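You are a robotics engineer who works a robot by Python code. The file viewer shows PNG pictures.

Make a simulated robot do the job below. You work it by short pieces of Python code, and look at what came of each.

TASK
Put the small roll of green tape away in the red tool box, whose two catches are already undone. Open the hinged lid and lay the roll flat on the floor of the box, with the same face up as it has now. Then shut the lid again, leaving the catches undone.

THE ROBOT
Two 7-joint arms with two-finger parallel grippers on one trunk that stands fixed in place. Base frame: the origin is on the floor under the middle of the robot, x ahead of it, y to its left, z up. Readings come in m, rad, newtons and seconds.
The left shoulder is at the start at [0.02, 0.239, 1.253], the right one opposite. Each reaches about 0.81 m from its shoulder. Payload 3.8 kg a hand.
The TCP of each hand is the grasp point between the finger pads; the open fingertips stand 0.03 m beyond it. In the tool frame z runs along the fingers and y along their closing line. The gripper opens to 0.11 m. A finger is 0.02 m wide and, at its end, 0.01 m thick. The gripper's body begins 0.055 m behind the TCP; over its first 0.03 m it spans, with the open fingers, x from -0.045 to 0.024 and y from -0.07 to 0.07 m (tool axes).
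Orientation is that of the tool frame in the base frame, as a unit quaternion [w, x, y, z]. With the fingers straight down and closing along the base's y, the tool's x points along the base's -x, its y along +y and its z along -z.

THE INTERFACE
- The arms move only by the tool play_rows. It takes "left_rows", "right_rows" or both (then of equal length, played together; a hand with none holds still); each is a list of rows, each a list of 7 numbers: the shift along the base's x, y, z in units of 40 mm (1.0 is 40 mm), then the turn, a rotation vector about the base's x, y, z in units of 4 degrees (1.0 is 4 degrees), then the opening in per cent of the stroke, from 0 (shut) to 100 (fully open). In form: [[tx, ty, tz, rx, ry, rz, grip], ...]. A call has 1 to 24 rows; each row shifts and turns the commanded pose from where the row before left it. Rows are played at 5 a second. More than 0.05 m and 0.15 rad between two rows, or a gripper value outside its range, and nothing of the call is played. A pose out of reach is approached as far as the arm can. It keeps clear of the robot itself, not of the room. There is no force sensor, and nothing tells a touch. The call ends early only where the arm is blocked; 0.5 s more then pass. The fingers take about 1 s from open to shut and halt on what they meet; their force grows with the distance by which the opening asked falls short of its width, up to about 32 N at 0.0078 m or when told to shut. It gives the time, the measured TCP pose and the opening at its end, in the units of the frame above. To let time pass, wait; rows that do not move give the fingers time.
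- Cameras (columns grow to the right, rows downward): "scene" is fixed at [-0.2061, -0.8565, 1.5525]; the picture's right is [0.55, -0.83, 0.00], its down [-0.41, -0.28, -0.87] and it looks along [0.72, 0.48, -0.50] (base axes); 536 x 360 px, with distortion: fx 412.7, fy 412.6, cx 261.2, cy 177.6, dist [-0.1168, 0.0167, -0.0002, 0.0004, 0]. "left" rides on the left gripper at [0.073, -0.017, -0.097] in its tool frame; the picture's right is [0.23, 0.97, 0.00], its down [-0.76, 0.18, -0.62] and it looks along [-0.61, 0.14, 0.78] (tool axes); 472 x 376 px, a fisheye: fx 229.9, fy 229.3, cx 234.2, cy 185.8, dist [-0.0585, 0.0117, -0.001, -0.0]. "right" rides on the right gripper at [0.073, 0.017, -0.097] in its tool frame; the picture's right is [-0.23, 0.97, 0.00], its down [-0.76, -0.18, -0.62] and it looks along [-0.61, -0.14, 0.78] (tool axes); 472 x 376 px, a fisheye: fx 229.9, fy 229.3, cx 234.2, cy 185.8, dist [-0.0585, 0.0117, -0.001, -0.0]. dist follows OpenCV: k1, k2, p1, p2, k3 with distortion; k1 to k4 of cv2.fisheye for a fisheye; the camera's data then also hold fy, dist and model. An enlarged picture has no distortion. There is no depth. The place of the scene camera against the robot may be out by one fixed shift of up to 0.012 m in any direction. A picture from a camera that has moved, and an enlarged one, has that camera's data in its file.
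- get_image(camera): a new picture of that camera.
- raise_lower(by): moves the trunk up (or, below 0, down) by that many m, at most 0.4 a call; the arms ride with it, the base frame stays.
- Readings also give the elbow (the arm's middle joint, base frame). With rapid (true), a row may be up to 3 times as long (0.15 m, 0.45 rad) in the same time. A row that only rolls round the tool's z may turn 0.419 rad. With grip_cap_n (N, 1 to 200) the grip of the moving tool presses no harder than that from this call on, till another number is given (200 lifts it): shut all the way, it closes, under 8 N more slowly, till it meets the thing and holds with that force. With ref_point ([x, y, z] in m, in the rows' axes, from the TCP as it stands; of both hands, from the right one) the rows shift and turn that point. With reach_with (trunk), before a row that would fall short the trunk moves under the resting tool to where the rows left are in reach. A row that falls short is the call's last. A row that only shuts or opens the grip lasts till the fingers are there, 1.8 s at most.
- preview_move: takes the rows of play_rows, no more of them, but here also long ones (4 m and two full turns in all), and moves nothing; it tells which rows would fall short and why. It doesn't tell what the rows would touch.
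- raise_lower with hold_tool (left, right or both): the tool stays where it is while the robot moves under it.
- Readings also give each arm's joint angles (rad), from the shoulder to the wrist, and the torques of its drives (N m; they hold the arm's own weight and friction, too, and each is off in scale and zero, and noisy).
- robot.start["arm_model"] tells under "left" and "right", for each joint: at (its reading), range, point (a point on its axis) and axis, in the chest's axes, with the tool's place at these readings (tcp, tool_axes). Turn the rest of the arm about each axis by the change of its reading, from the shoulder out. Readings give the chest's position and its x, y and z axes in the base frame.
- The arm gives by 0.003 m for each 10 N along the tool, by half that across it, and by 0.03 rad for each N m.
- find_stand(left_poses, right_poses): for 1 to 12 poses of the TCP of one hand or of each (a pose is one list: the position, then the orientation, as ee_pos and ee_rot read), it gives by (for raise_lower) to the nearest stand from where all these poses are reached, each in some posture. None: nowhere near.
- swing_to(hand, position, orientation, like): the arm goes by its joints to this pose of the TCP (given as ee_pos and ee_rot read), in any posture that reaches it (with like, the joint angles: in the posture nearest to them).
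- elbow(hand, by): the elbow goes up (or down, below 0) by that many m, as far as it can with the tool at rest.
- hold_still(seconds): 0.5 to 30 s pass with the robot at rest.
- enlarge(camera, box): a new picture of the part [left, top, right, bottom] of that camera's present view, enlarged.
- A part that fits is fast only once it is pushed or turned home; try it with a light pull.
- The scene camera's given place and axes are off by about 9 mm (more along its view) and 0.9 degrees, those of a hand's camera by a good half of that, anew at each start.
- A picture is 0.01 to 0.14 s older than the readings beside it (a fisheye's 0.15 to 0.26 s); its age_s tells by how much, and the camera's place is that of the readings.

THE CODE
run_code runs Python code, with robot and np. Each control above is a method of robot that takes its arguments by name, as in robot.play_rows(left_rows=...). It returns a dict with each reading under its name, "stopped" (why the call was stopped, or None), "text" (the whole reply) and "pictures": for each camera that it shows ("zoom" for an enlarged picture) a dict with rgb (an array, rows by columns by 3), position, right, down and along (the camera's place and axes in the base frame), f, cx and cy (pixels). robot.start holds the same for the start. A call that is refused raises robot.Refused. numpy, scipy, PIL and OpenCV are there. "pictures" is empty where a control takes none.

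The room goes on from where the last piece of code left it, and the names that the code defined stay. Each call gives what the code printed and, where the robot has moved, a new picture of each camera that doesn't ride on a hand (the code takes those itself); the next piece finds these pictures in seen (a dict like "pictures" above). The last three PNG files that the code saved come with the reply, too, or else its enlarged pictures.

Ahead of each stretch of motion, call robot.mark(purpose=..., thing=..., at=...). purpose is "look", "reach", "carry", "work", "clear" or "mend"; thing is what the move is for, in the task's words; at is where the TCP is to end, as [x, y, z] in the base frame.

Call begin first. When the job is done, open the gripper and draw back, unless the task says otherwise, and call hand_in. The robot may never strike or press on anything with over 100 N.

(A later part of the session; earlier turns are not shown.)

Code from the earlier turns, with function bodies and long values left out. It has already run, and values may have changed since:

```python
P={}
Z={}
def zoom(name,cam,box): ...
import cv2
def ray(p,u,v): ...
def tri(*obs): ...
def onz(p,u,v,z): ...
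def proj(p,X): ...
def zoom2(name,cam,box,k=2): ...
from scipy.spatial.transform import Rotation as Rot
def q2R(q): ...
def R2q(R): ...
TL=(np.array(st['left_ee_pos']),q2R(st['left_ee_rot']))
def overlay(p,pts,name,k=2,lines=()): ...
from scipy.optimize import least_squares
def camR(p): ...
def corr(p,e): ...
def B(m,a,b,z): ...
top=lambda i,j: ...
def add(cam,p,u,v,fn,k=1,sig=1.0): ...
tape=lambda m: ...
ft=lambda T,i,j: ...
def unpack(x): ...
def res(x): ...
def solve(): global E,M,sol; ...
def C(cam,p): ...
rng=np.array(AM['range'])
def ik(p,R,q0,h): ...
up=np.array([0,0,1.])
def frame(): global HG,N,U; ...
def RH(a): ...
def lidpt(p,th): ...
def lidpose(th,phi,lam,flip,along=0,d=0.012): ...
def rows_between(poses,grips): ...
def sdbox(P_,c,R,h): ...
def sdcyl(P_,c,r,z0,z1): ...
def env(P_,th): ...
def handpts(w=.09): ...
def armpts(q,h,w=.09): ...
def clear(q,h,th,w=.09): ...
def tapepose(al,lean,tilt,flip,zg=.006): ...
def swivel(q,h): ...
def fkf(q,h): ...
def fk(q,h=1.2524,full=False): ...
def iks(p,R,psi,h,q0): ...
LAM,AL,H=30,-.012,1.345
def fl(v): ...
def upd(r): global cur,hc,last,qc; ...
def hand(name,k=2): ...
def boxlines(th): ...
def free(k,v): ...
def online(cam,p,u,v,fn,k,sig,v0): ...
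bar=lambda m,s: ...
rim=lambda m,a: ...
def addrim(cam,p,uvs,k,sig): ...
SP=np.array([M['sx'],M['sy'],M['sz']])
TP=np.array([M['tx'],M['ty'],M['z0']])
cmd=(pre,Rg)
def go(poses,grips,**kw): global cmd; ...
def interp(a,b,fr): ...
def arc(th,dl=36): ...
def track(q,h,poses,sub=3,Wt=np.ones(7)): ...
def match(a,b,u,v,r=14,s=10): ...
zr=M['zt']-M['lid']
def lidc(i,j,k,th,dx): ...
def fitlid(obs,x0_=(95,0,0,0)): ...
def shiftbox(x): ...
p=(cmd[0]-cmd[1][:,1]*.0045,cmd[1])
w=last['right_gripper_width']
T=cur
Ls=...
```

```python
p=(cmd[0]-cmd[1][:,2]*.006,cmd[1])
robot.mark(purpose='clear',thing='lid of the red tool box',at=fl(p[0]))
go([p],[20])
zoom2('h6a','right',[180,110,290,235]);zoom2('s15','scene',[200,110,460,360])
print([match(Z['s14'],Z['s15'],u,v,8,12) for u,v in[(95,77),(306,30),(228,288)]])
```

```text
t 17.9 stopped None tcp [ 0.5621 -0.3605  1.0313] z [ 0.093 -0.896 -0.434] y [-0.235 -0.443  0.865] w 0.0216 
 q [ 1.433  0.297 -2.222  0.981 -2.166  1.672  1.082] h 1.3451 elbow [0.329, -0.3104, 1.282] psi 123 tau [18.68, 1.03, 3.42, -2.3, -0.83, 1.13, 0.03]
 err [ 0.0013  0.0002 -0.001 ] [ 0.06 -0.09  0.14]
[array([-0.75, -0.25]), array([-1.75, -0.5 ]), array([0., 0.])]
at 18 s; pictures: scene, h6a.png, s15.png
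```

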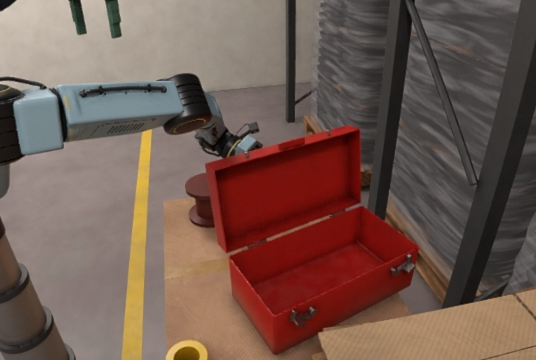

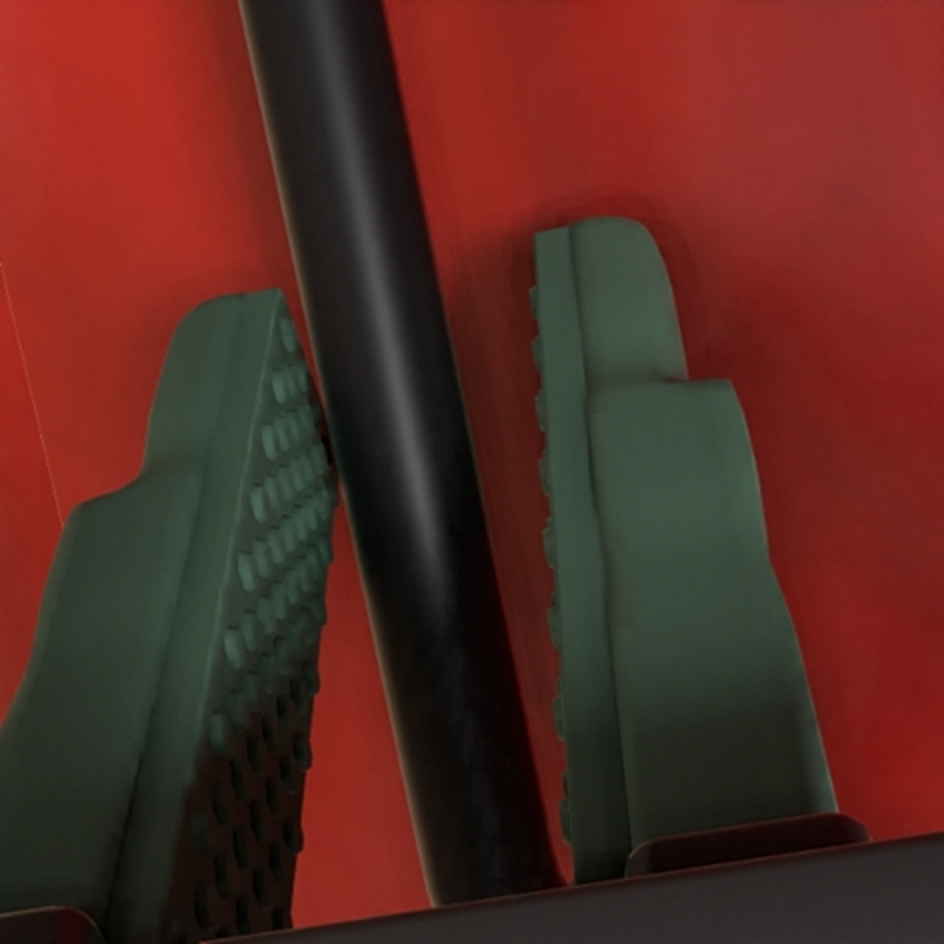

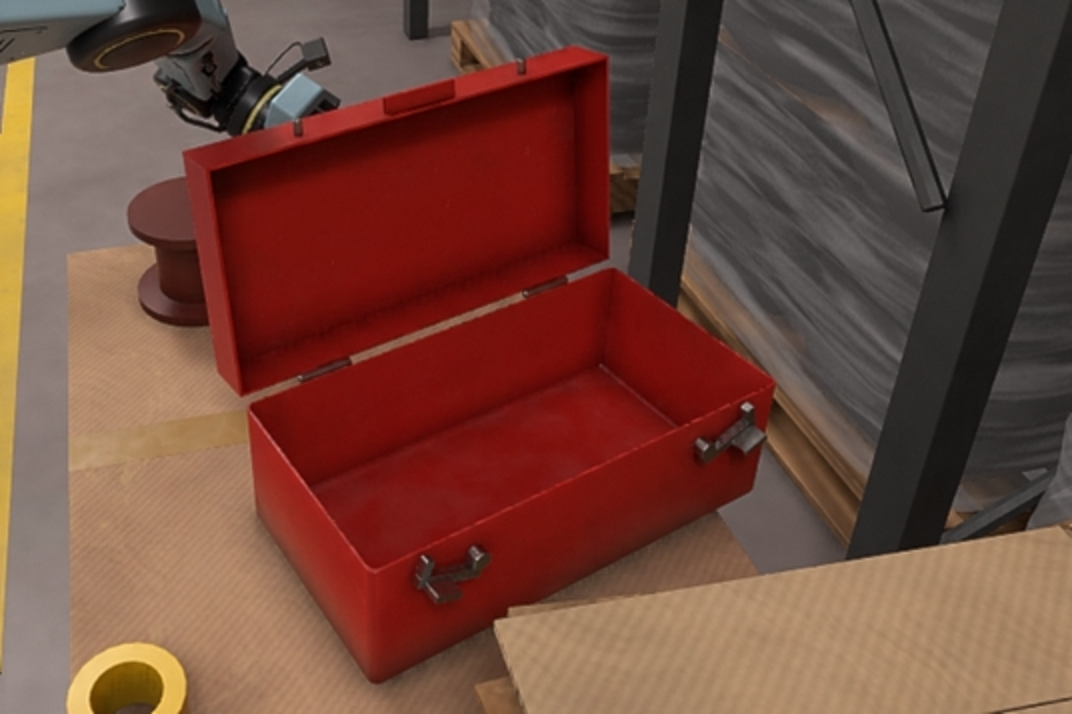

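```python
Rc=cmd[1];w0=.022
tip0=cmd[0]+Rc@np.array([-.01,w0/2+.01,.03]);print('tip n,z',(tip0-HG)@N,tip0[2])
def lidangle(X):
    for t in np.arange(90,130,.25):
        if ((X-HG)@(RH(t)@up))<M['lid']: return t
fr=np.array([.08,.19,.31,.43,.55,.67,.79,.9,1]);PS=[];GR=[]
for s_ in fr:
    w=w0+(.075-w0)*s_;tip=tip0+s_*(N*.062+up*.034-U*.005)
    PS.append((tip-Rc@np.array([-.01,w/2+.01,.03]),Rc));GR.append(w/.0011)
qq=track(qc,hc,PS)
for (p,R),g,q in zip(PS,GR,qq):
    t=lidangle(p+R@np.array([-.01,g*.00055+.01,.03]));print(p.round(3),round(g),t,q.round(2),clear(q,hc,t,g*.0011))
print(robot.preview_move(right_rows=rows_between([cmd]+PS,GR))['text'])
```

```text
tip n,z 0.06431955002514239 1.034953606514569
[ 0.563 -0.355  1.033] 24 100.5 [ 1.43  0.28 -2.22  0.97 -2.16  1.68  1.07] {'arm-lid': 0.054, 'hand-lid': 0.003, 'hand-handle': -0.002}
[ 0.567 -0.348  1.034] 29 103.0 [ 1.43  0.26 -2.21  0.94 -2.15  1.68  1.06] {'arm-lid': 0.056, 'hand-lid': 0.003, 'hand-handle': -0.002}
[ 0.57  -0.339  1.036] 35 105.75 [ 1.42  0.23 -2.21  0.9  -2.15  1.69  1.05] {'arm-lid': 0.059, 'hand-lid': 0.003, 'hand-handle': 0.003}
[ 0.574 -0.331  1.037] 41 108.25 [ 1.42  0.2  -2.2   0.87 -2.14  1.69  1.04] {'arm-lid': 0.063, 'hand-lid': 0.002, 'hand-handle': 0.009}
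[ 0.578 -0.323  1.038] 46 110.25 [ 1.41  0.18 -2.2   0.83 -2.14  1.69  1.02] {'arm-lid': 0.067, 'hand-lid': 0.003, 'hand-handle': 0.016}
[ 0.581 -0.315  1.04 ] 52 112.25 [ 1.4   0.15 -2.19  0.78 -2.14  1.69  1.  ] {'arm-lid': 0.072, 'hand-lid': 0.003, 'hand-handle': 0.023}
[ 0.585 -0.306  1.041] 58 114.25 [ 1.39  0.11 -2.19  0.73 -2.13  1.69  0.98] {'arm-lid': 0.077, 'hand-lid': 0.002, 'hand-handle': 0.032}
[ 0.588 -0.299  1.042] 63 115.75 [ 1.38  0.08 -2.19  0.68 -2.13  1.69  0.96] {'hand-lid': 0.002, 'hand-handle': 0.04}
[ 0.591 -0.292  1.043] 68 117.0 [ 1.37  0.05 -2.19  0.63 -2.13  1.68  0.94] {'hand-lid': 0.002, 'hand-handle': 0.047}
every row is in reach
at 18 s; pictures: scene
```

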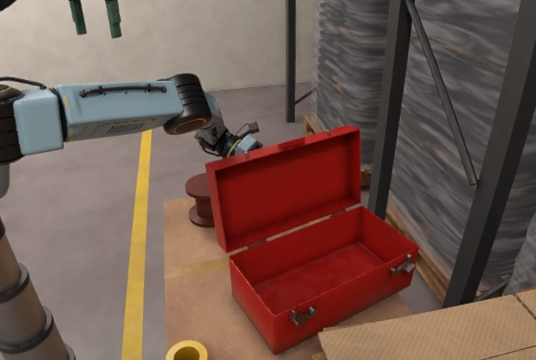

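```python
robot.mark(purpose='clear',thing='lid of the red tool box',at=fl(PS[-1][0]))
go(PS,GR)
hand('h7');zoom2('s16','scene',[170,110,460,360]);zoom2('l7','left',[60,70,170,190])
```

```text
t 20.2 stopped None tcp [ 0.5913 -0.2912  1.0431] z [ 0.084 -0.897 -0.434] y [-0.234 -0.441  0.867] w 0.0755 
 q [ 1.365  0.047 -2.182  0.616 -2.128  1.679  0.93 ] h 1.3452 elbow [0.3314, -0.229, 1.2637] psi 121 tau [18.22, -1.45, 2.15, -2.78, -1.07, 0.43, -0.06]
 err [-0.      0.0006 -0.0002] [ 0.02  0.19 -0.3 ]
at 20 s; pictures: scene, h7.png, s16.png, l7.png
```

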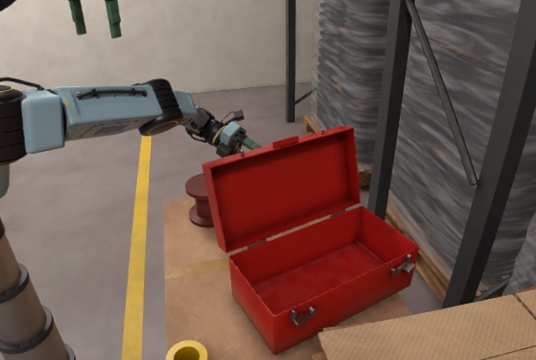

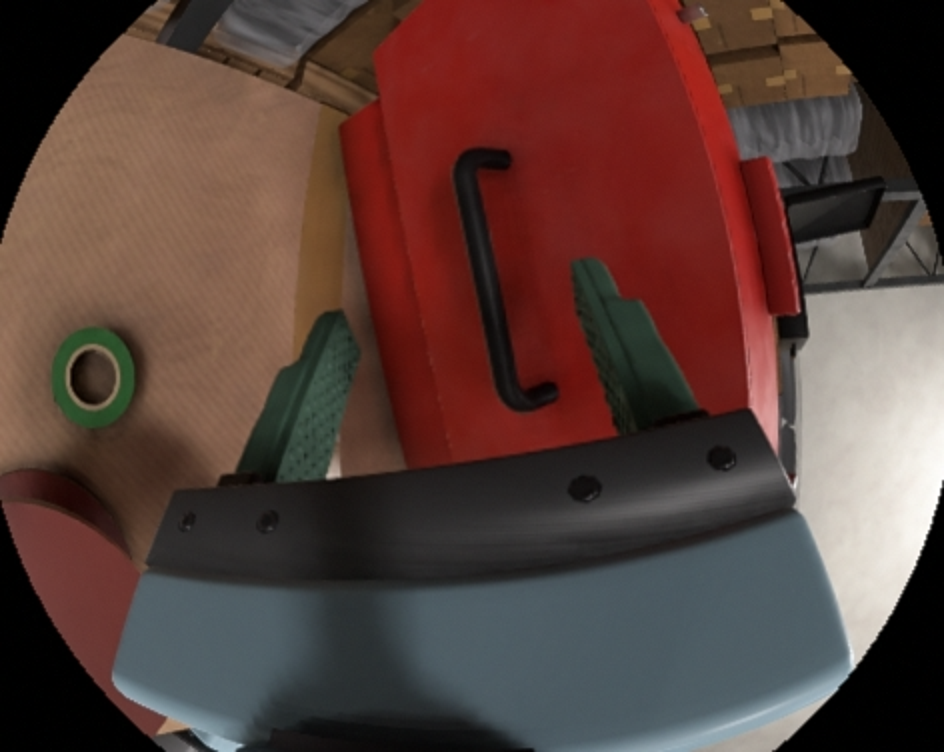

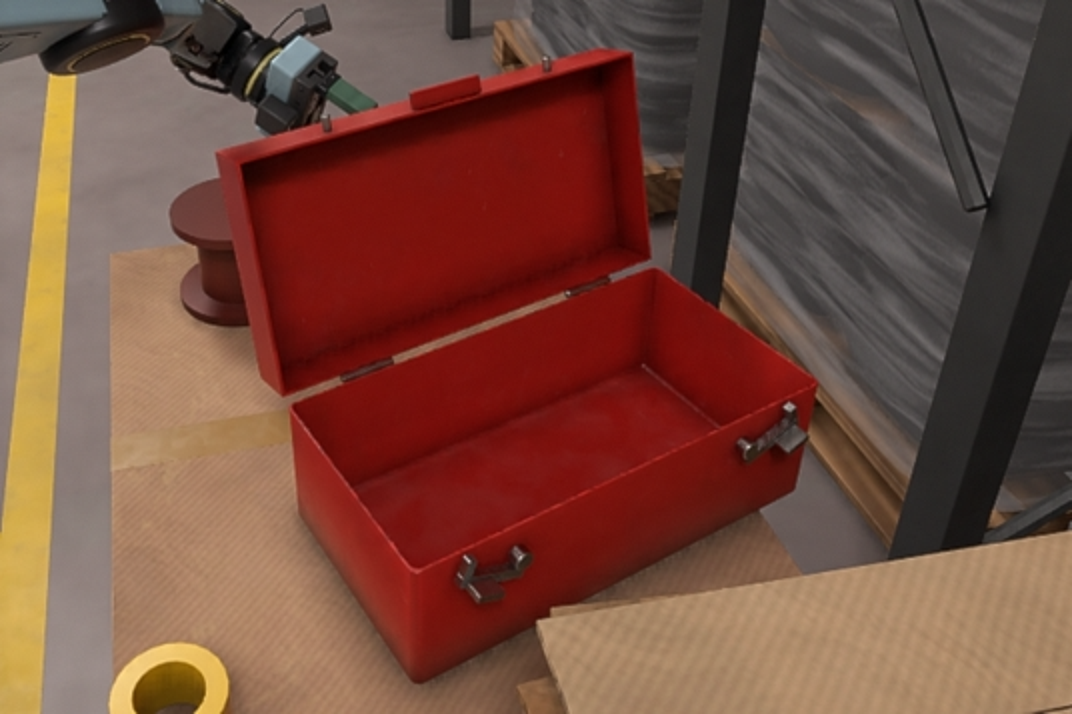

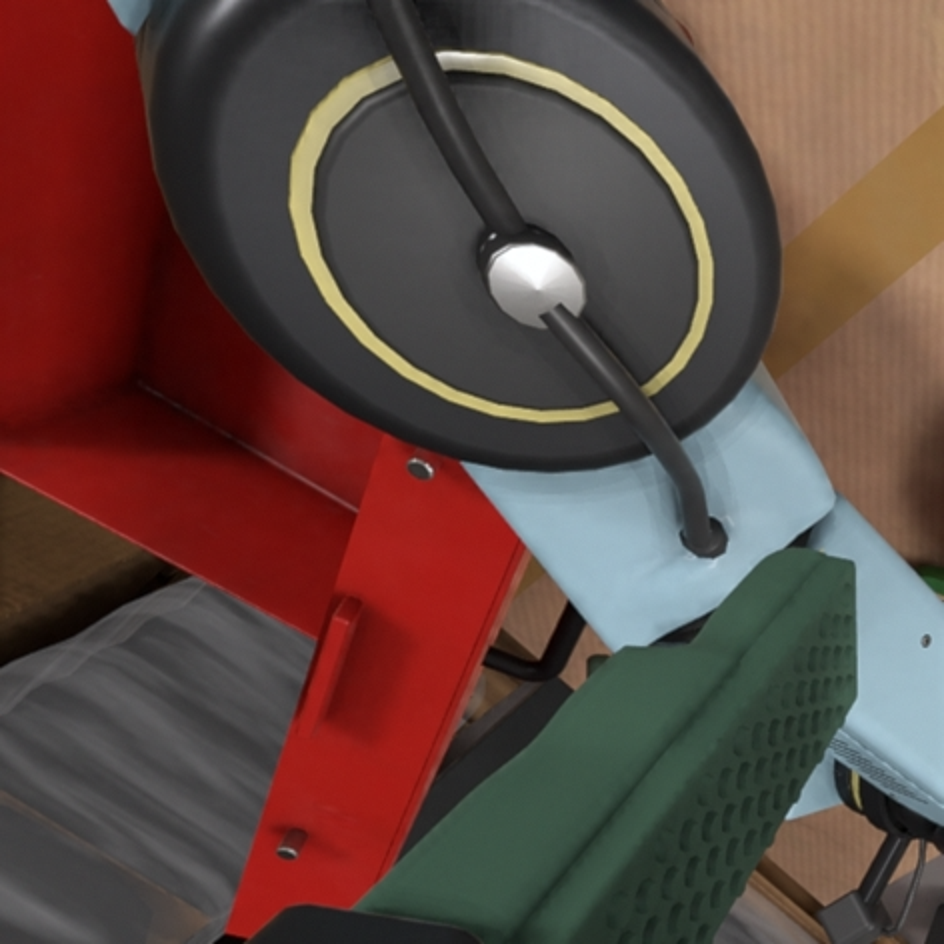

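```python
x=fitlid([(0,Z['s16'],(281,395),(-1,1,1)),(0,Z['s16'],(260,370),(-1,1,0)),(0,Z['s16'],(651,259),(1,1,1)),(0,Z['s16'],(217,152),(-1,-1,0)),(0,Z['s16'],(632,52),(1,-1,1)),(0,Z['s16'],(241,165),(-1,-1,1)),(1,Z['h7'],(375,52),(1,1,0))],(102,0,0,0))
TH=x[0]
zoom2('h7a','right',[0,140,100,260]);zoom2('h7b','right',[180,10,330,230])
overlay(C(1,Z['h7b']),[],'h7b',lines=boxlines(TH))
circ=lambda c,r:[c+r*np.array([np.cos(a),np.sin(a),0]) for a in np.linspace(0,6.283,24)]
overlay(C(1,Z['h7a']),circ(TP+up*M['th'],.031)+[TP+up*M['th']]+circ(SP,.07),'h7a')
```

```text
[102.7096  -0.0017   0.0013   0.0041] [ 0.2  0.5 -0.3  2.6 -0.7 -0.7 -0.3 -0.7  2.2  0.1 -1.5 -1.3 -0.4 -1.4]
at 20 s; pictures: h7b.png, h7a.png
```

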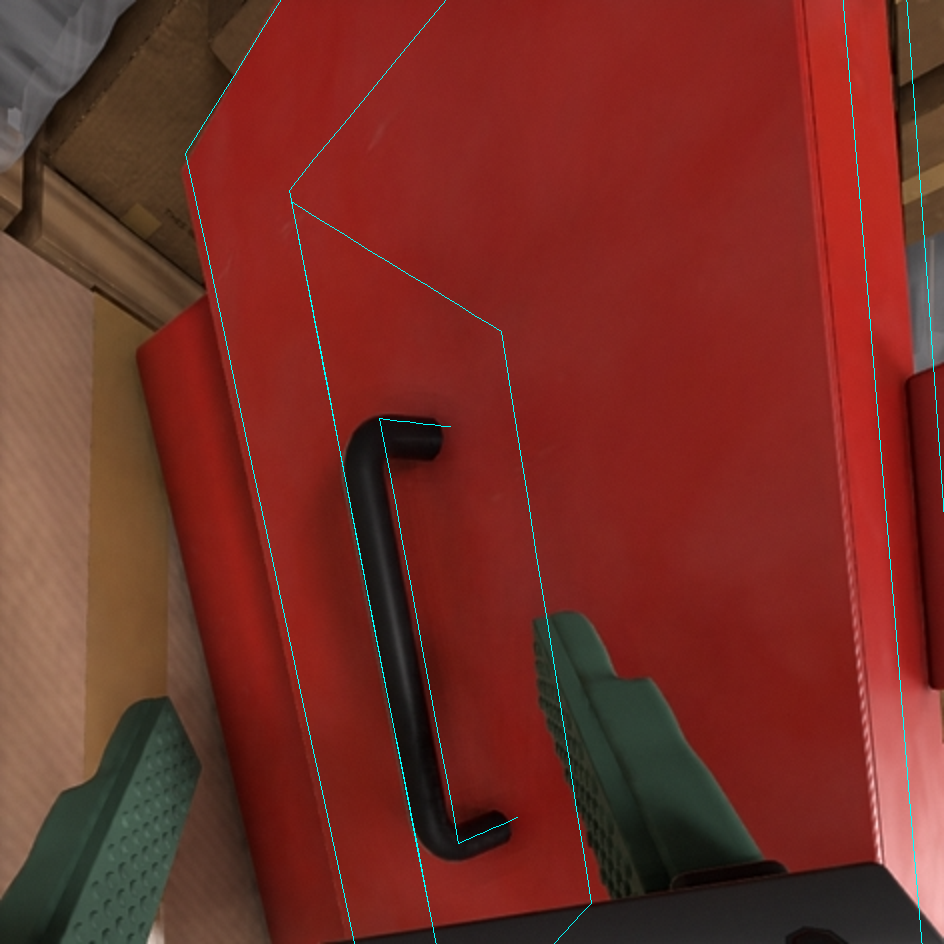

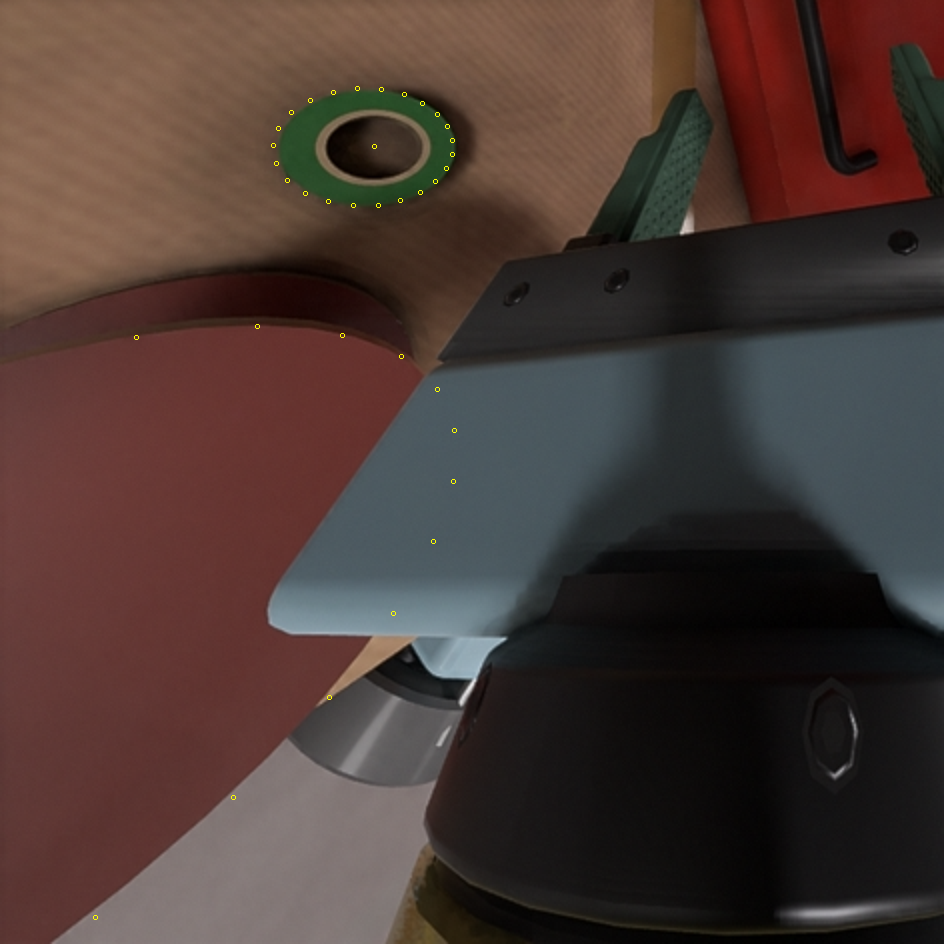

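```python
TH=105
def handpts(w=.09):
    L=[]
    for s_ in(-1,1):
        for z in np.linspace(-.05,.025,6):
            for x in(-.005,.005): L.append([x,s_*(w/2+(.005 if z>0 else .01)),z,.005 if z>0 else .008])
    for x in(-.019,.019):
        for y in np.linspace(-.063,.063,9):
            for z in(-.06,-.08,-.095): L.append([x,y,z,.005])
    for y in(-.03,0,.03):
        for z in(-.075,-.09,-.11): L.append([-.04,y,z,.005])
    L+=[[.073,.017,-.1,.015],[.082,.02,-.11,.02],[.05,.01,-.12,.015],[0,0,-.12,.04],[0,0,-.15,.04],[0,0,-.19,.055]]
    return np.array(L)
def leftpts(h):
    H_=handpts(.11);return np.c_[TL[0]+up*(h-1.2524)+H_[:,:3]@TL[1].T,H_[:,3]]
def selfcl(q,h):
    a,_=armpts(q,h);l=leftpts(h);return (np.linalg.norm(a[:,None,:3]-l[None,:,:3],axis=2)-a[:,None,3]-l[None,:,3]).min().round(3)
GT=tapepose(26,1,4.5,1,zg=.0075);GT=(GT[0]-.001*np.array([.9,.44,0]),GT[1])
HT=1.05
for psi in(-30,-50,-70):
    q,e=iks(*GT,psi,HT,np.array([1.36,-.19,.77,.58,-.76,-1.7,-2.27]));print(psi,q.round(2),round(e,4),'self',selfcl(q,HT))
    for dz in(0,.04,.08,.12,.16,.2): print('   ',dz,clear(q,HT+dz,TH,.085))
qT,e=iks(*GT,-60,HT,np.array([1.36,-.19,.77,.58,-.76,-1.7,-2.27]))
a=cur[0];b=fk(qT,hc)[0]
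for s_ in np.linspace(0,1,13):
    q=qc+(qT-qc)*s_;p,R,J=fk(q,hc,True);t=np.clip((p-a)@(b-a)/((b-a)@(b-a)),0,1)
    print(p.round(3),R[:,2].round(2),J[3].round(2),'dev',np.linalg.norm(p-a-t*(b-a)).round(3),selfcl(q,hc),clear(q,hc,TH,.075))
```

```text
-30 [ 1.32 -0.12  0.51  0.51 -0.51 -1.69 -2.16] 0.0 self 0.076
    0 {'arm-lid': 0.04, 'arm-handle': 0.058, 'arm-spool': 0.076, 'hand-handle': 0.073, 'hand-spool': 0.021}
    0.04 {'arm-lid': 0.031, 'arm-handle': 0.066, 'hand-handle': 0.056, 'hand-spool': 0.04}
    0.08 {'arm-lid': 0.021, 'hand-lid': 0.079, 'hand-handle': 0.052, 'hand-spool': 0.062}
    0.12 {'arm-lid': 0.015, 'hand-lid': 0.069, 'hand-handle': 0.069, 'hand-spool': 0.067}
    0.16 {'arm-lid': 0.03, 'hand-lid': 0.059}
    0.2 {'arm-lid': 0.057, 'hand-lid': 0.064}
-50 [ 1.38 -0.18  0.86  0.51 -0.85 -1.63 -2.23] 0.0 self 0.059
    0 {'arm-lid': 0.048, 'arm-handle': 0.063, 'arm-spool': 0.077, 'hand-handle': 0.073, 'hand-spool': 0.021}
    0.04 {'arm-lid': 0.038, 'arm-handle': 0.072, 'hand-handle': 0.056, 'hand-spool': 0.04}
    0.08 {'arm-lid': 0.028, 'hand-lid': 0.079, 'hand-handle': 0.052, 'hand-spool': 0.062}
    0.12 {'arm-lid': 0.025, 'hand-lid': 0.069, 'hand-handle': 0.069, 'hand-spool': 0.067}
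    0.16 {'arm-lid': 0.043, 'hand-lid': 0.059}
    0.2 {'arm-lid': 0.071, 'hand-lid': 0.064}
-70 [ 1.45 -0.22  1.21  0.51 -1.19 -1.55 -2.28] 0.0 self 0.042
    0 {'arm-lid': 0.052, 'arm-handle': 0.066, 'arm-spool': 0.079, 'hand-handle': 0.073, 'hand-spool': 0.021}
    0.04 {'arm-lid': 0.041, 'arm-handle': 0.077, 'hand-handle': 0.056, 'hand-spool': 0.04}
    0.08 {'arm-lid': 0.031, 'hand-lid': 0.079, 'hand-handle': 0.052, 'hand-spool': 0.062}
    0.12 {'arm-lid': 0.034, 'hand-lid': 0.069, 'hand-handle': 0.069, 'hand-spool': 0.067}
    0.16 {'arm-lid': 0.055, 'hand-lid': 0.059}
    0.2 {'hand-lid': 0.064}
[ 0.592 -0.291  1.042] [ 0.09 -0.9  -0.44] [ 0.33 -0.23  1.26] dev 0.001 0.107 {'hand-lid': 0.041, 'hand-handle': 0.053}
[ 0.625 -0.196  1.018] [ 0.22 -0.56 -0.8 ] [ 0.33 -0.22  1.27] dev 0.097 0.095 {'hand-spool': 0.052}
[ 0.66  -0.088  1.041] [ 0.36 -0.1  -0.93] [ 0.34 -0.21  1.28] dev 0.177 0.082 {}
[0.696 0.002 1.114] [ 0.51  0.34 -0.79] [ 0.34 -0.2   1.29] dev 0.246 0.071 {}
[0.73  0.048 1.222] [ 0.66  0.6  -0.46] [ 0.34 -0.2   1.3 ] dev 0.311 0.062 {}
[0.76  0.036 1.336] [ 0.78  0.62 -0.05] [ 0.34 -0.2   1.3 ] dev 0.359 0.054 {}
[ 0.783 -0.029  1.426] [0.88 0.39 0.27] [ 0.34 -0.2   1.31] dev 0.384 0.048 {}
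[ 0.797 -0.128  1.465] [0.92 0.02 0.38] [ 0.34 -0.2   1.32] dev 0.379 0.045 {}
[ 0.797 -0.229  1.445] [ 0.9  -0.36  0.24] [ 0.34 -0.2   1.32] dev 0.345 0.044 {}
[ 0.781 -0.303  1.376] [ 0.8  -0.59 -0.1 ] [ 0.34 -0.2   1.32] dev 0.283 0.044 {}
[ 0.75  -0.328  1.281] [ 0.62 -0.6  -0.51] [ 0.34 -0.2   1.32] dev 0.199 0.046 {}
[ 0.704 -0.302  1.191] [ 0.37 -0.36 -0.86] [ 0.34 -0.2   1.31] dev 0.102 0.048 {}
[ 0.649 -0.239  1.133] [ 0.08  0.02 -1.  ] [ 0.34 -0.2   1.31] dev 0.0 0.051 {}
at 20 s; pictures: none, as the robot has not moved
```

```python
print(qc,qT,e)
for s_ in np.linspace(0,1,7):
    q=qc+(qT-qc)*s_;p,R,J,A=fkf(q,hc);print(q.round(2),A[2].round(2),A[4].round(2),A[6].round(2),R[:,2].round(2))
```

```text
[ 1.365  0.047 -2.182  0.616 -2.128  1.679  0.93 ] [ 1.41022689 -0.20645677  1.03549601  0.51080423 -1.01828963 -1.59500343 -2.25777321] 8.141487933678379e-16
[ 1.36  0.05 -2.18  0.62 -2.13  1.68  0.93] [ 0.98 -0.05 -0.2 ] [ 0.75  0.43 -0.5 ] [ 0.09 -0.9  -0.44] [ 0.09 -0.9  -0.44]
[ 1.37  0.   -1.65  0.6  -1.94  1.13  0.4 ] [ 0.98 -0.   -0.2 ] [ 0.8   0.56 -0.2 ] [ 0.36 -0.1  -0.93] [ 0.36 -0.1  -0.93]
[ 1.38 -0.04 -1.11  0.58 -1.76  0.59 -0.13] [ 0.98  0.04 -0.19] [0.85 0.52 0.09] [ 0.66  0.6  -0.46] [ 0.66  0.6  -0.46]
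[ 1.39 -0.08 -0.57  0.56 -1.57  0.04 -0.66] [ 0.98  0.08 -0.18] [0.89 0.36 0.29] [0.88 0.39 0.27] [0.88 0.39 0.27]
[ 1.4  -0.12 -0.04  0.55 -1.39 -0.5  -1.2 ] [ 0.98  0.12 -0.17] [0.92 0.12 0.36] [ 0.9  -0.36  0.24] [ 0.9  -0.36  0.24]
[ 1.4  -0.16  0.5   0.53 -1.2  -1.05 -1.73] [ 0.97  0.16 -0.17] [ 0.95 -0.1   0.29] [ 0.62 -0.6  -0.51] [ 0.62 -0.6  -0.51]
[ 1.41 -0.21  1.04  0.51 -1.02 -1.6  -2.26] [ 0.97  0.21 -0.16] [ 0.97 -0.23  0.1 ] [ 0.08  0.02 -1.  ] [ 0.08  0.02 -1.  ]
at 20 s; pictures: none, as the robot has not moved
```

```python
from scipy.optimize import minimize
def pathinfo(qa,qb,h,n=11,w=.075,th=None):
    th=TH if th is None else th
    Q=[qa+(qb-qa)*s for s in np.linspace(0,1,n)];Pp=np.array([fk(q,h)[0] for q in Q]);a,b=Pp[0],Pp[-1]
    t=np.clip((Pp-a)@(b-a)/((b-a)@(b-a)),0,1);dev=np.linalg.norm(Pp-a-t[:,None]*(b-a),axis=1).max()
    X=np.vstack([np.vstack(armpts(q,h,w)) for q in Q[1:]]);cl=min((v-X[:,3]).min() for v in env(X[:,:3],th).values())
    return np.linalg.norm(np.diff(Pp,axis=0),axis=1).sum(),dev,min(a[2],b[2])-Pp[:,2].min(),cl
def cost(qi):
    c=0
    for qa,qb in((qc,qi),(qi,qT)):
        L,dev,sink,cl=pathinfo(qa,qb,hc,9);c+=L+.04*np.abs(qb-qa).max()+20*max(0,dev-.15)+20*max(0,sink-.02)+20*max(0,.05-cl)
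    return c+5*max(0,.04-min(selfcl(qi,hc),1))
best=[]
for qi in([1.45,0,-1.5,.4,-2.2,0,.2],[1.45,0,0,.4,-1.5,0,-1],[1.45,0,-2,.4,-.5,0,-1],[1.45,0,0.5,.4,-2.5,0,-1]):
    s=minimize(cost,qi,method='Powell',bounds=[(a+.1,b-.1) for a,b in rng],options=dict(maxfev=500,xtol=.02));best.append(s)
    print(round(s.fun,3),s.x.round(2),np.round(pathinfo(qc,s.x,hc),3),np.round(pathinfo(s.x,qT,hc),3),fk(s.x,hc)[0].round(2))
```

```text
1.182 [ 1.76  0.27 -1.58  0.13 -0.77  0.58  0.36] [0.477 0.084 0.    0.048] [0.549 0.093 0.    0.101] [ 0.8  -0.32  1.42]
0.998 [ 1.47  0.23 -0.95  0.13 -1.18  0.4  -0.27] [0.421 0.112 0.016 0.048] [0.449 0.098 0.    0.088] [ 0.81 -0.31  1.27]
1.083 [ 1.57  0.11 -1.52  0.14 -0.59  0.14  0.36] [0.515 0.139 0.021 0.048] [0.404 0.061 0.    0.101] [ 0.83 -0.23  1.34]
2.738 [ 1.13  0.61  0.28  0.5  -2.75 -0.02 -0.77] [0.705 0.169 0.02  0.047] [ 0.573  0.046  0.    -0.006] [ 0.65 -0.73  1.3 ]
at 20 s; pictures: none, as the robot has not moved
```

```python
best=[]
for qi,b6 in(([1.47,.2,-.95,.45,-1.2,.35,-.3],(.2,1)),([1.45,0,0,.45,-1.0,-.3,-1],(-1,-.2)),([1.4,0,-1.5,.45,-.5,.25,-.3],(.2,1)),([1.4,0,0.5,.45,-1.5,-.3,-1.5],(-1,-.2))):
    bd=[(a+.1,b-.1) for a,b in rng];bd[3]=(.42,1.2);bd[5]=b6
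    s=minimize(cost,qi,method='SLSQP',bounds=bd,options=dict(maxiter=35,eps=1e-3));best.append(s)
    print(round(s.fun,3),s.x.round(2),np.round(pathinfo(qc,s.x,hc),3),np.round(pathinfo(s.x,qT,hc),3),fk(s.x,hc)[0].round(2),fk(s.x,hc)[1][:,2].round(2))
qi=min(best,key=lambda s:s.fun).x
for qa_,qb_ in((qc,qi),(qi,qT)):
    for s_ in np.linspace(0,1,7):
        q=qa_+(qb_-qa_)*s_;p,R,J=fk(q,hc,True);print(p.round(3),R[:,2].round(2),J[3].round(2),selfcl(q,hc),clear(q,hc,TH,.075))
```

```text
1.201 [ 1.4   0.41 -0.61  0.42 -1.44  0.23 -0.44] [0.559 0.149 0.023 0.046] [0.508 0.074 0.    0.057] [ 0.8  -0.41  1.36] [1.   0.04 0.05]
1.316 [ 1.55  0.27 -1.61  0.44 -1.29 -0.21 -0.87] [0.511 0.131 0.021 0.051] [0.627 0.15  0.    0.078] [ 0.82 -0.25  1.36] [0.98 0.12 0.17]
1.256 [ 1.56  0.27 -1.34  0.42 -0.97  0.28 -0.41] [0.49  0.121 0.02  0.047] [0.618 0.15  0.    0.086] [ 0.81 -0.22  1.35] [ 0.94  0.33 -0.11]
2.994 [ 0.47 -0.3  -1.72  0.48 -1.04 -0.26 -1.91] [ 0.661  0.094  0.    -0.031] [0.808 0.15  0.    0.045] [0.34 0.19 0.75] [ 0.5   0.62 -0.61]
[ 0.592 -0.291  1.042] [ 0.09 -0.9  -0.44] [ 0.33 -0.23  1.26] 0.107 {'hand-lid': 0.041, 'hand-handle': 0.053}
[ 0.622 -0.259  1.02 ] [ 0.13 -0.6  -0.79] [ 0.34 -0.25  1.27] 0.111 {'hand-handle': 0.06, 'hand-spool': 0.079}
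[ 0.666 -0.223  1.036] [ 0.26 -0.22 -0.94] [ 0.34 -0.26  1.28] 0.117 {}
[ 0.719 -0.205  1.092] [ 0.48  0.13 -0.87] [ 0.34 -0.28  1.29] 0.127 {}
[ 0.77  -0.227  1.18 ] [ 0.73  0.32 -0.61] [ 0.33 -0.31  1.3 ] 0.141 {}
[ 0.802 -0.298  1.276] [ 0.92  0.28 -0.26] [ 0.33 -0.33  1.31] 0.158 {}
[ 0.802 -0.411  1.357] [1.   0.04 0.05] [ 0.32 -0.35  1.32] 0.177 {}
[ 0.802 -0.411  1.357] [1.   0.04 0.05] [ 0.32 -0.35  1.32] 0.177 {}
[ 0.8   -0.425  1.415] [ 0.94 -0.22  0.25] [ 0.33 -0.33  1.32] 0.152 {}
[ 0.785 -0.452  1.416] [ 0.84 -0.51  0.2 ] [ 0.34 -0.3   1.32] 0.129 {}
[ 0.765 -0.462  1.362] [ 0.72 -0.69 -0.09] [ 0.34 -0.28  1.32] 0.106 {}
[ 0.741 -0.43   1.277] [ 0.57 -0.66 -0.49] [ 0.34 -0.25  1.32] 0.085 {}
[ 0.704 -0.35   1.19 ] [ 0.37 -0.39 -0.85] [ 0.34 -0.23  1.31] 0.066 {'hand-lid': 0.053}
[ 0.649 -0.239  1.133] [ 0.08  0.02 -1.  ] [ 0.34 -0.2   1.31] 0.051 {}
at 20 s; pictures: none, as the robot has not moved
```

```python
pb=onz(C(1,Z['h1']),120,38,0);print('post base',pb,proj(C(0,P['scene']),np.array([pb,pb+up*1.0,pb+up*1.4])))
print('pallet edge',onz(C(1,Z['h1']),100,17,.14),onz(C(1,Z['h1']),68,25,.14),onz(C(1,Z['h1']),330,25,.14))
o,d=ray(C(0,P['scene']),460,295)
for t in(1.0,1.3,1.6,1.9,2.2): print((o+d*t).round(2))
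zoom2('h7c','right',[380,40,472,250],k=1)
```

```text
post base [ 1.6647 -0.3429  0.    ] [[372.62295454 248.54158698]
 [395.21048433  78.13811653]
 [405.34995119 -14.13485877]]
pallet edge [ 1.8897 -0.3537  0.14  ] [ 2.2156 -0.1093  0.14  ] [ 0.7265 -1.3077  0.14  ]
[ 0.54 -0.85  0.88]
[ 0.77 -0.86  0.68]
[ 0.99 -0.86  0.48]
[ 1.22 -0.86  0.28]
[ 1.44 -0.86  0.09]
at 20 s; pictures: h7c.png
```

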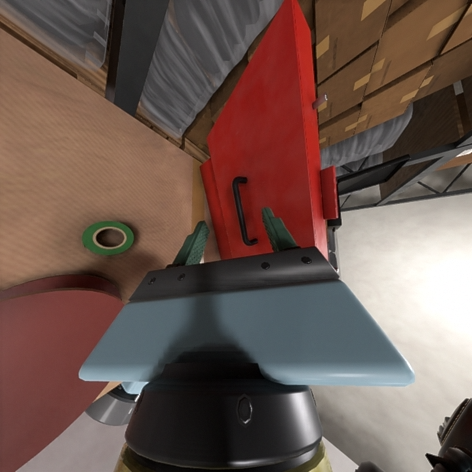

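```python
def swing(q,h=None):
    global cmd
    p,R=fk(q,hc);r=robot.swing_to(hand='right',position=fl(p),orientation=fl(R2q(R)),like=fl(q));cmd=(p,R);upd(r);print(' dq',(qc-q).round(2),'err',(cur[0]-p).round(4));return r
robot.mark(purpose='reach',thing='small roll of green tape',at=fl(GT[0]))
swing(qi)
info=pathinfo(qc,qT,hc);print(info)
if info[1]<.19 and info[3]>.04:
    swing(qT)
    hand('h8')
```

```text
t 23.8 stopped None tcp [ 0.8019 -0.4086  1.3577] z [0.998 0.042 0.055] y [ 0.064 -0.844 -0.533] w 0.0755 
 q [ 1.417  0.428 -0.707  0.414 -1.288  0.215 -0.497] h 1.3448 elbow [0.3228, -0.3575, 1.3203] psi 44 tau [19.89, 0.43, 2.39, 5.62, 0.13, -0.47, 0.01]
 dq [ 0.01  0.01 -0.1  -0.01  0.15 -0.02 -0.06] err [0.0002 0.002  0.0002]
(np.float64(0.5028083632118429), np.float64(0.07280502358012739), np.float64(0.0), np.float64(0.061155307677047584))
t 27.2 stopped None tcp [ 0.6494 -0.2355  1.1333] z [ 0.076  0.016 -0.997] y [-0.896 -0.437 -0.075] w 0.0755 
 q [ 1.391 -0.194  0.93   0.508 -0.92  -1.616 -2.241] h 1.3448 elbow [0.3381, -0.1971, 1.3027] psi -54 tau [19.14, -1.24, -2.91, 5.36, -0.13, 0.15, -0.09]
 dq [-0.02  0.01 -0.11 -0.    0.1  -0.02  0.02] err [0.0001 0.0032 0.0002]
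at 27 s; pictures: scene, h8.png
```

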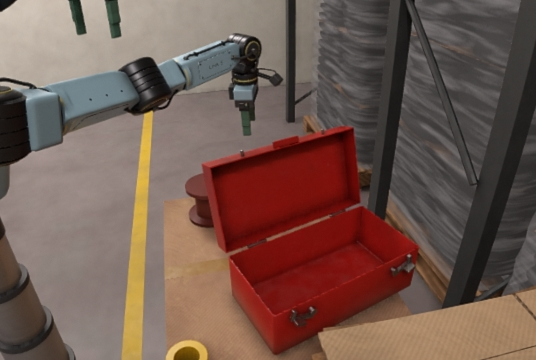

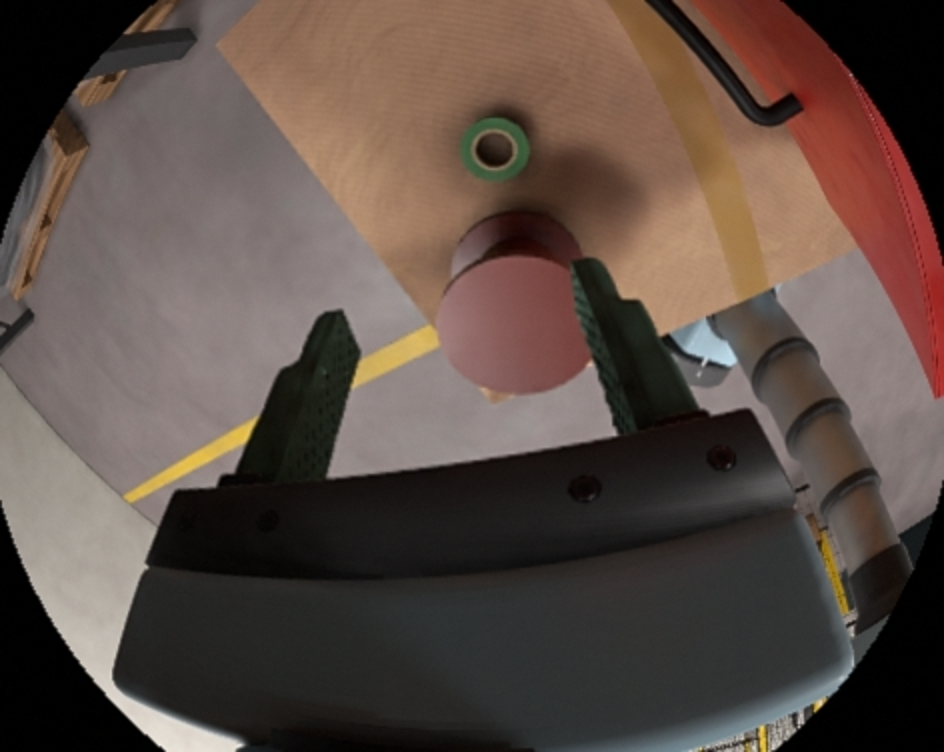

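```python
zoom2('h8a','right',[200,45,310,205]);overlay(C(1,Z['h8a']),circ(TP+up*M['th'],.031)+[TP+up*M['th']]+circ(SP,.07),'h8a')
zoom2('s17','scene',[100,20,300,200]);
a_,hd=armpts(qc,hc,.0755);overlay(C(0,Z['s17']),np.vstack([a_[:,:3],hd[:,:3]]),'s17',lines=boxlines(TH))
for dz in(.16,.2,.24,.28,.295): print(dz,clear(qc,hc-dz,TH,.085))
```

```text
0.16 {'arm-lid': 0.033, 'hand-lid': 0.066, 'hand-handle': 0.074, 'hand-spool': 0.072}
0.2 {'arm-lid': 0.027, 'hand-lid': 0.077, 'hand-handle': 0.058, 'hand-spool': 0.064}
0.24 {'arm-lid': 0.036, 'hand-handle': 0.053, 'hand-spool': 0.053}
0.28 {'arm-lid': 0.046, 'arm-handle': 0.067, 'hand-handle': 0.065, 'hand-spool': 0.023}
0.295 {'arm-lid': 0.05, 'arm-handle': 0.065, 'arm-spool': 0.077, 'hand-handle': 0.073, 'hand-spool': 0.02}
at 27 s; pictures: h8a.png, s17.png
```

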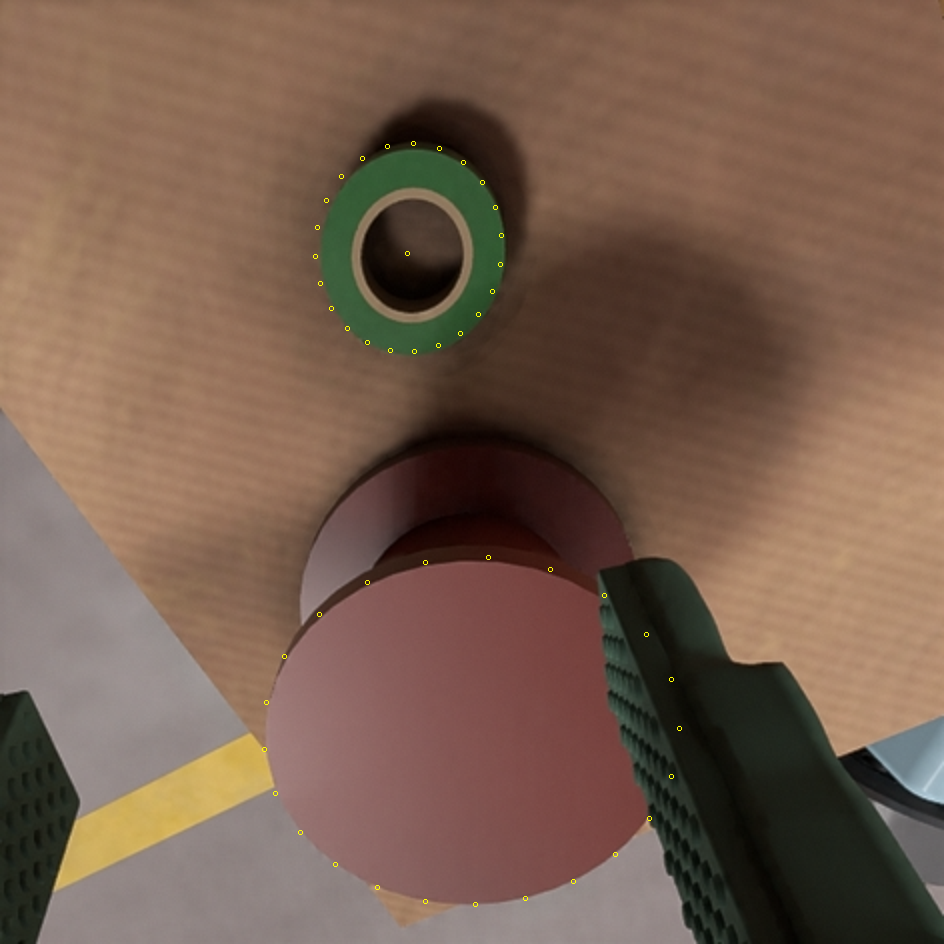

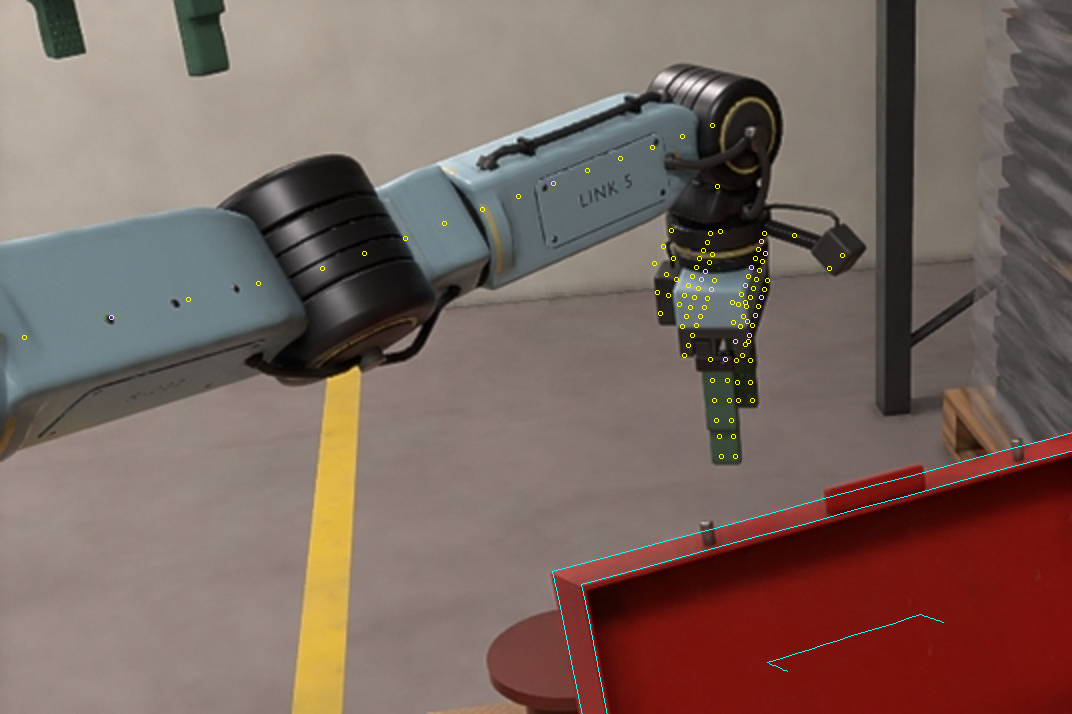

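```python
robot.mark(purpose='reach',thing='small roll of green tape',at=fl(GT[0]))
h_before=hc
upd(robot.raise_lower(by=-0.265));cmd=(cmd[0]+up*(hc-h_before),cmd[1])
zoom2('h9a','right',[160,70,340,250]);overlay(C(1,Z['h9a']),circ(TP+up*M['th'],.031)+[TP+up*M['th']]+circ(TP,.031),'h9a')
zoom2('s18','scene',[120,100,380,280])
```

```text
t 31.0 stopped None tcp [ 0.6492 -0.2379  0.8692] z [ 0.078  0.015 -0.997] y [-0.896 -0.437 -0.076] w 0.0755 
 q [ 1.4   -0.201  0.977  0.506 -0.967 -1.607 -2.246] h 1.0797 elbow [0.3409, -0.1984, 1.0385] psi -57 tau [19.36, -0.02, -2.87, 3.69, 0.08, 0.2, -0.02]
at 31 s; pictures: scene, h9a.png, s18.png
```

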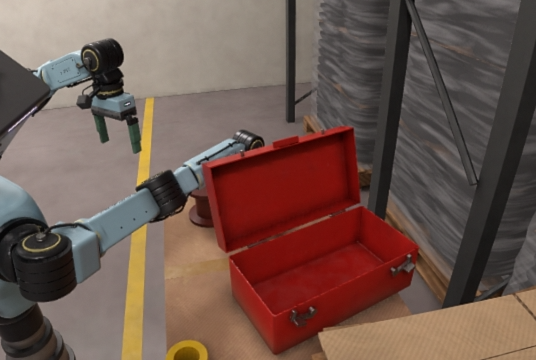

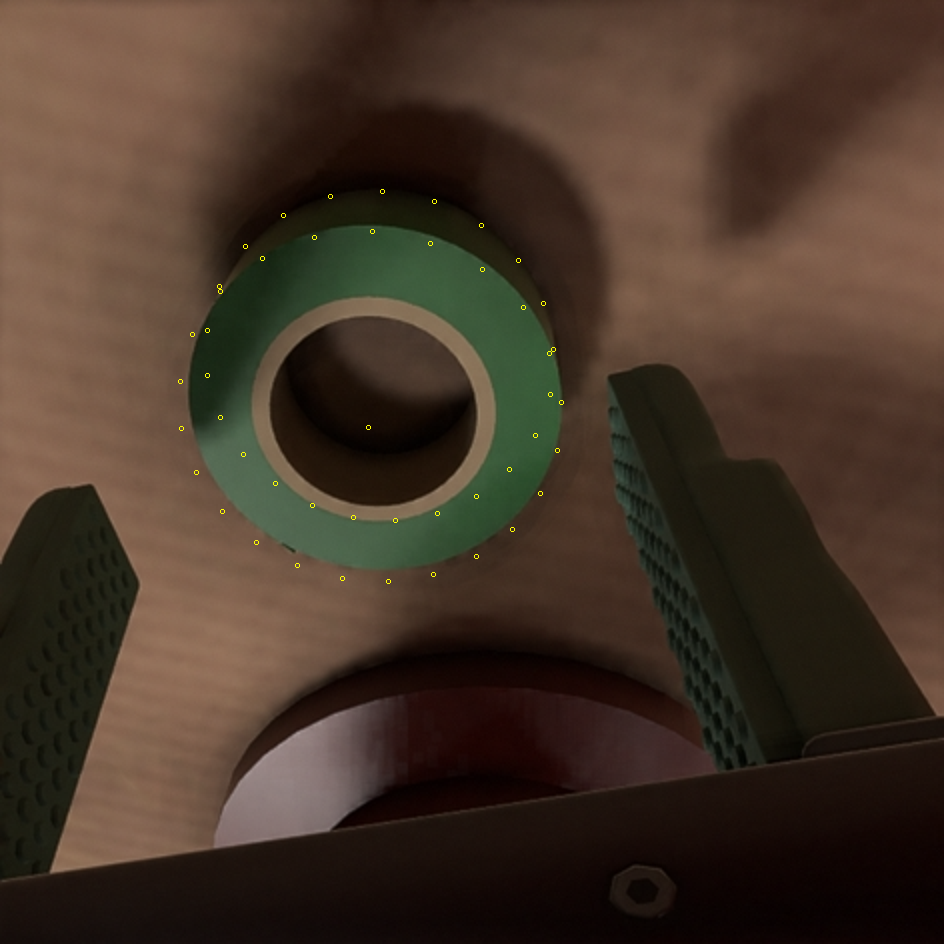

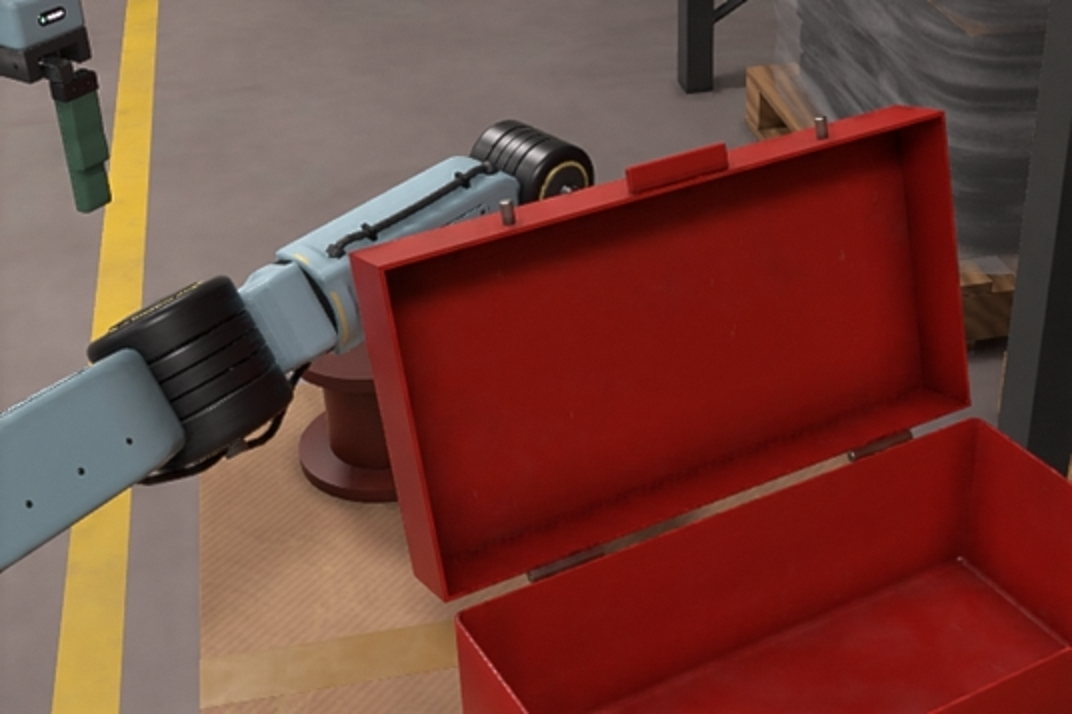

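```python
pts_core={'h9a':[(252,402),(370,296),(496,414),(378,520)],'h8a':[(352,257),(413,187),(473,253),(411,322)],'h7a':[(316,148),(377,109),(430,147),(370,186)],'h1a':[(630,265),(665,229),(706,274),(672,312)]}
pts_out={'h9a':[(188,388),(368,225),(562,405),(381,570)],'h8a':[(321,253),(505,250),(410,354),(414,149)],'h7a':[(278,147),(455,147),(365,206),(375,89)]}
pts_bot={'h9a':[(383,188),(300,203),(470,215)]}
def f(x):
    r=[]
    for D,z,rad in((pts_core,x[2],x[3]),(pts_out,x[2],x[4]),(pts_bot,x[5],x[4])):
        for n,L in D.items():
            for u,v in L:
                o,d=ray(C(1,Z[n]),(u-.5)/2,(v-.5)/2);X=o+d*(z-o[2])/d[2];r.append((np.linalg.norm(X[:2]-x[:2])-rad)*(2 if n=='h9a' else 1))
    return np.array(r)*1000
s=least_squares(f,[.652,-.237,.821,.02,.031,.80]);print(s.x.round(4),s.fun.round(1));TF=s.x
```

```text
[ 0.652  -0.2384  0.8198  0.0201  0.0306  0.7998] [-0.3  1.  -0.3 -1.7 -0.6 -1.8  0.8  2.1 -0.5  0.3  0.5  0.7  2.1  0.1 -1.6  0.4 -0.3  0.7 -0.4 -1.2 -0.8  0.8  2.  -1.9 -0.1  0.7  0.6  0.6 -0.   0.9 -0.7]
at 31 s; pictures: none, as the robot has not moved
```

```python
TP=np.array([TF[0],TF[1],.800])
GT=tapepose(26,1,4.5,1,zg=.0068)
print(GT[0],cmd[0],robot.preview_move(right_rows=rows_between([cmd,GT],[73]))['text'])
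robot.mark(purpose='reach',thing='small roll of green tape',at=fl(GT[0]))
go(interp(cmd,GT,[.25,.6,.88,1]),[74,74,74,74])
if np.linalg.norm(cur[0]-GT[0])<.004: go([GT],[0],grip_cap_n=15)
zoom2('h10a','right',[160,70,340,250])
```

```text
[ 0.64969111 -0.23891666  0.83670296] [ 0.64929044 -0.2386726   0.86797619] every row is in reach
t 32.8 stopped None tcp [ 0.6491 -0.2392  0.836 ] z [ 0.078  0.015 -0.997] y [-0.896 -0.437 -0.076] w 0.0816 
 q [ 1.356 -0.182  0.974  0.468 -0.949 -1.545 -2.232] h 1.0796 elbow [0.3354, -0.2049, 1.0257] psi -56 tau [19.4, -0.23, -2.57, 4.14, 0.06, 0.11, -0.06]
 err [-0.0006 -0.0003 -0.0007] [-0.21  0.02 -0.04]
t 34.4 stopped None tcp [ 0.6491 -0.2394  0.8361] z [ 0.078  0.015 -0.997] y [-0.896 -0.437 -0.076] w 0.0609 
 q [ 1.356 -0.182  0.974  0.468 -0.949 -1.545 -2.232] h 1.0796 elbow [0.3354, -0.2049, 1.0257] psi -56 tau [19.69, -0.57, -2.77, 3.82, 0.01, 0.08, -0.02]
 err [-0.0006 -0.0005 -0.0006] [-0.21  0.02 -0.04]
at 34 s; pictures: scene, h10a.png
```

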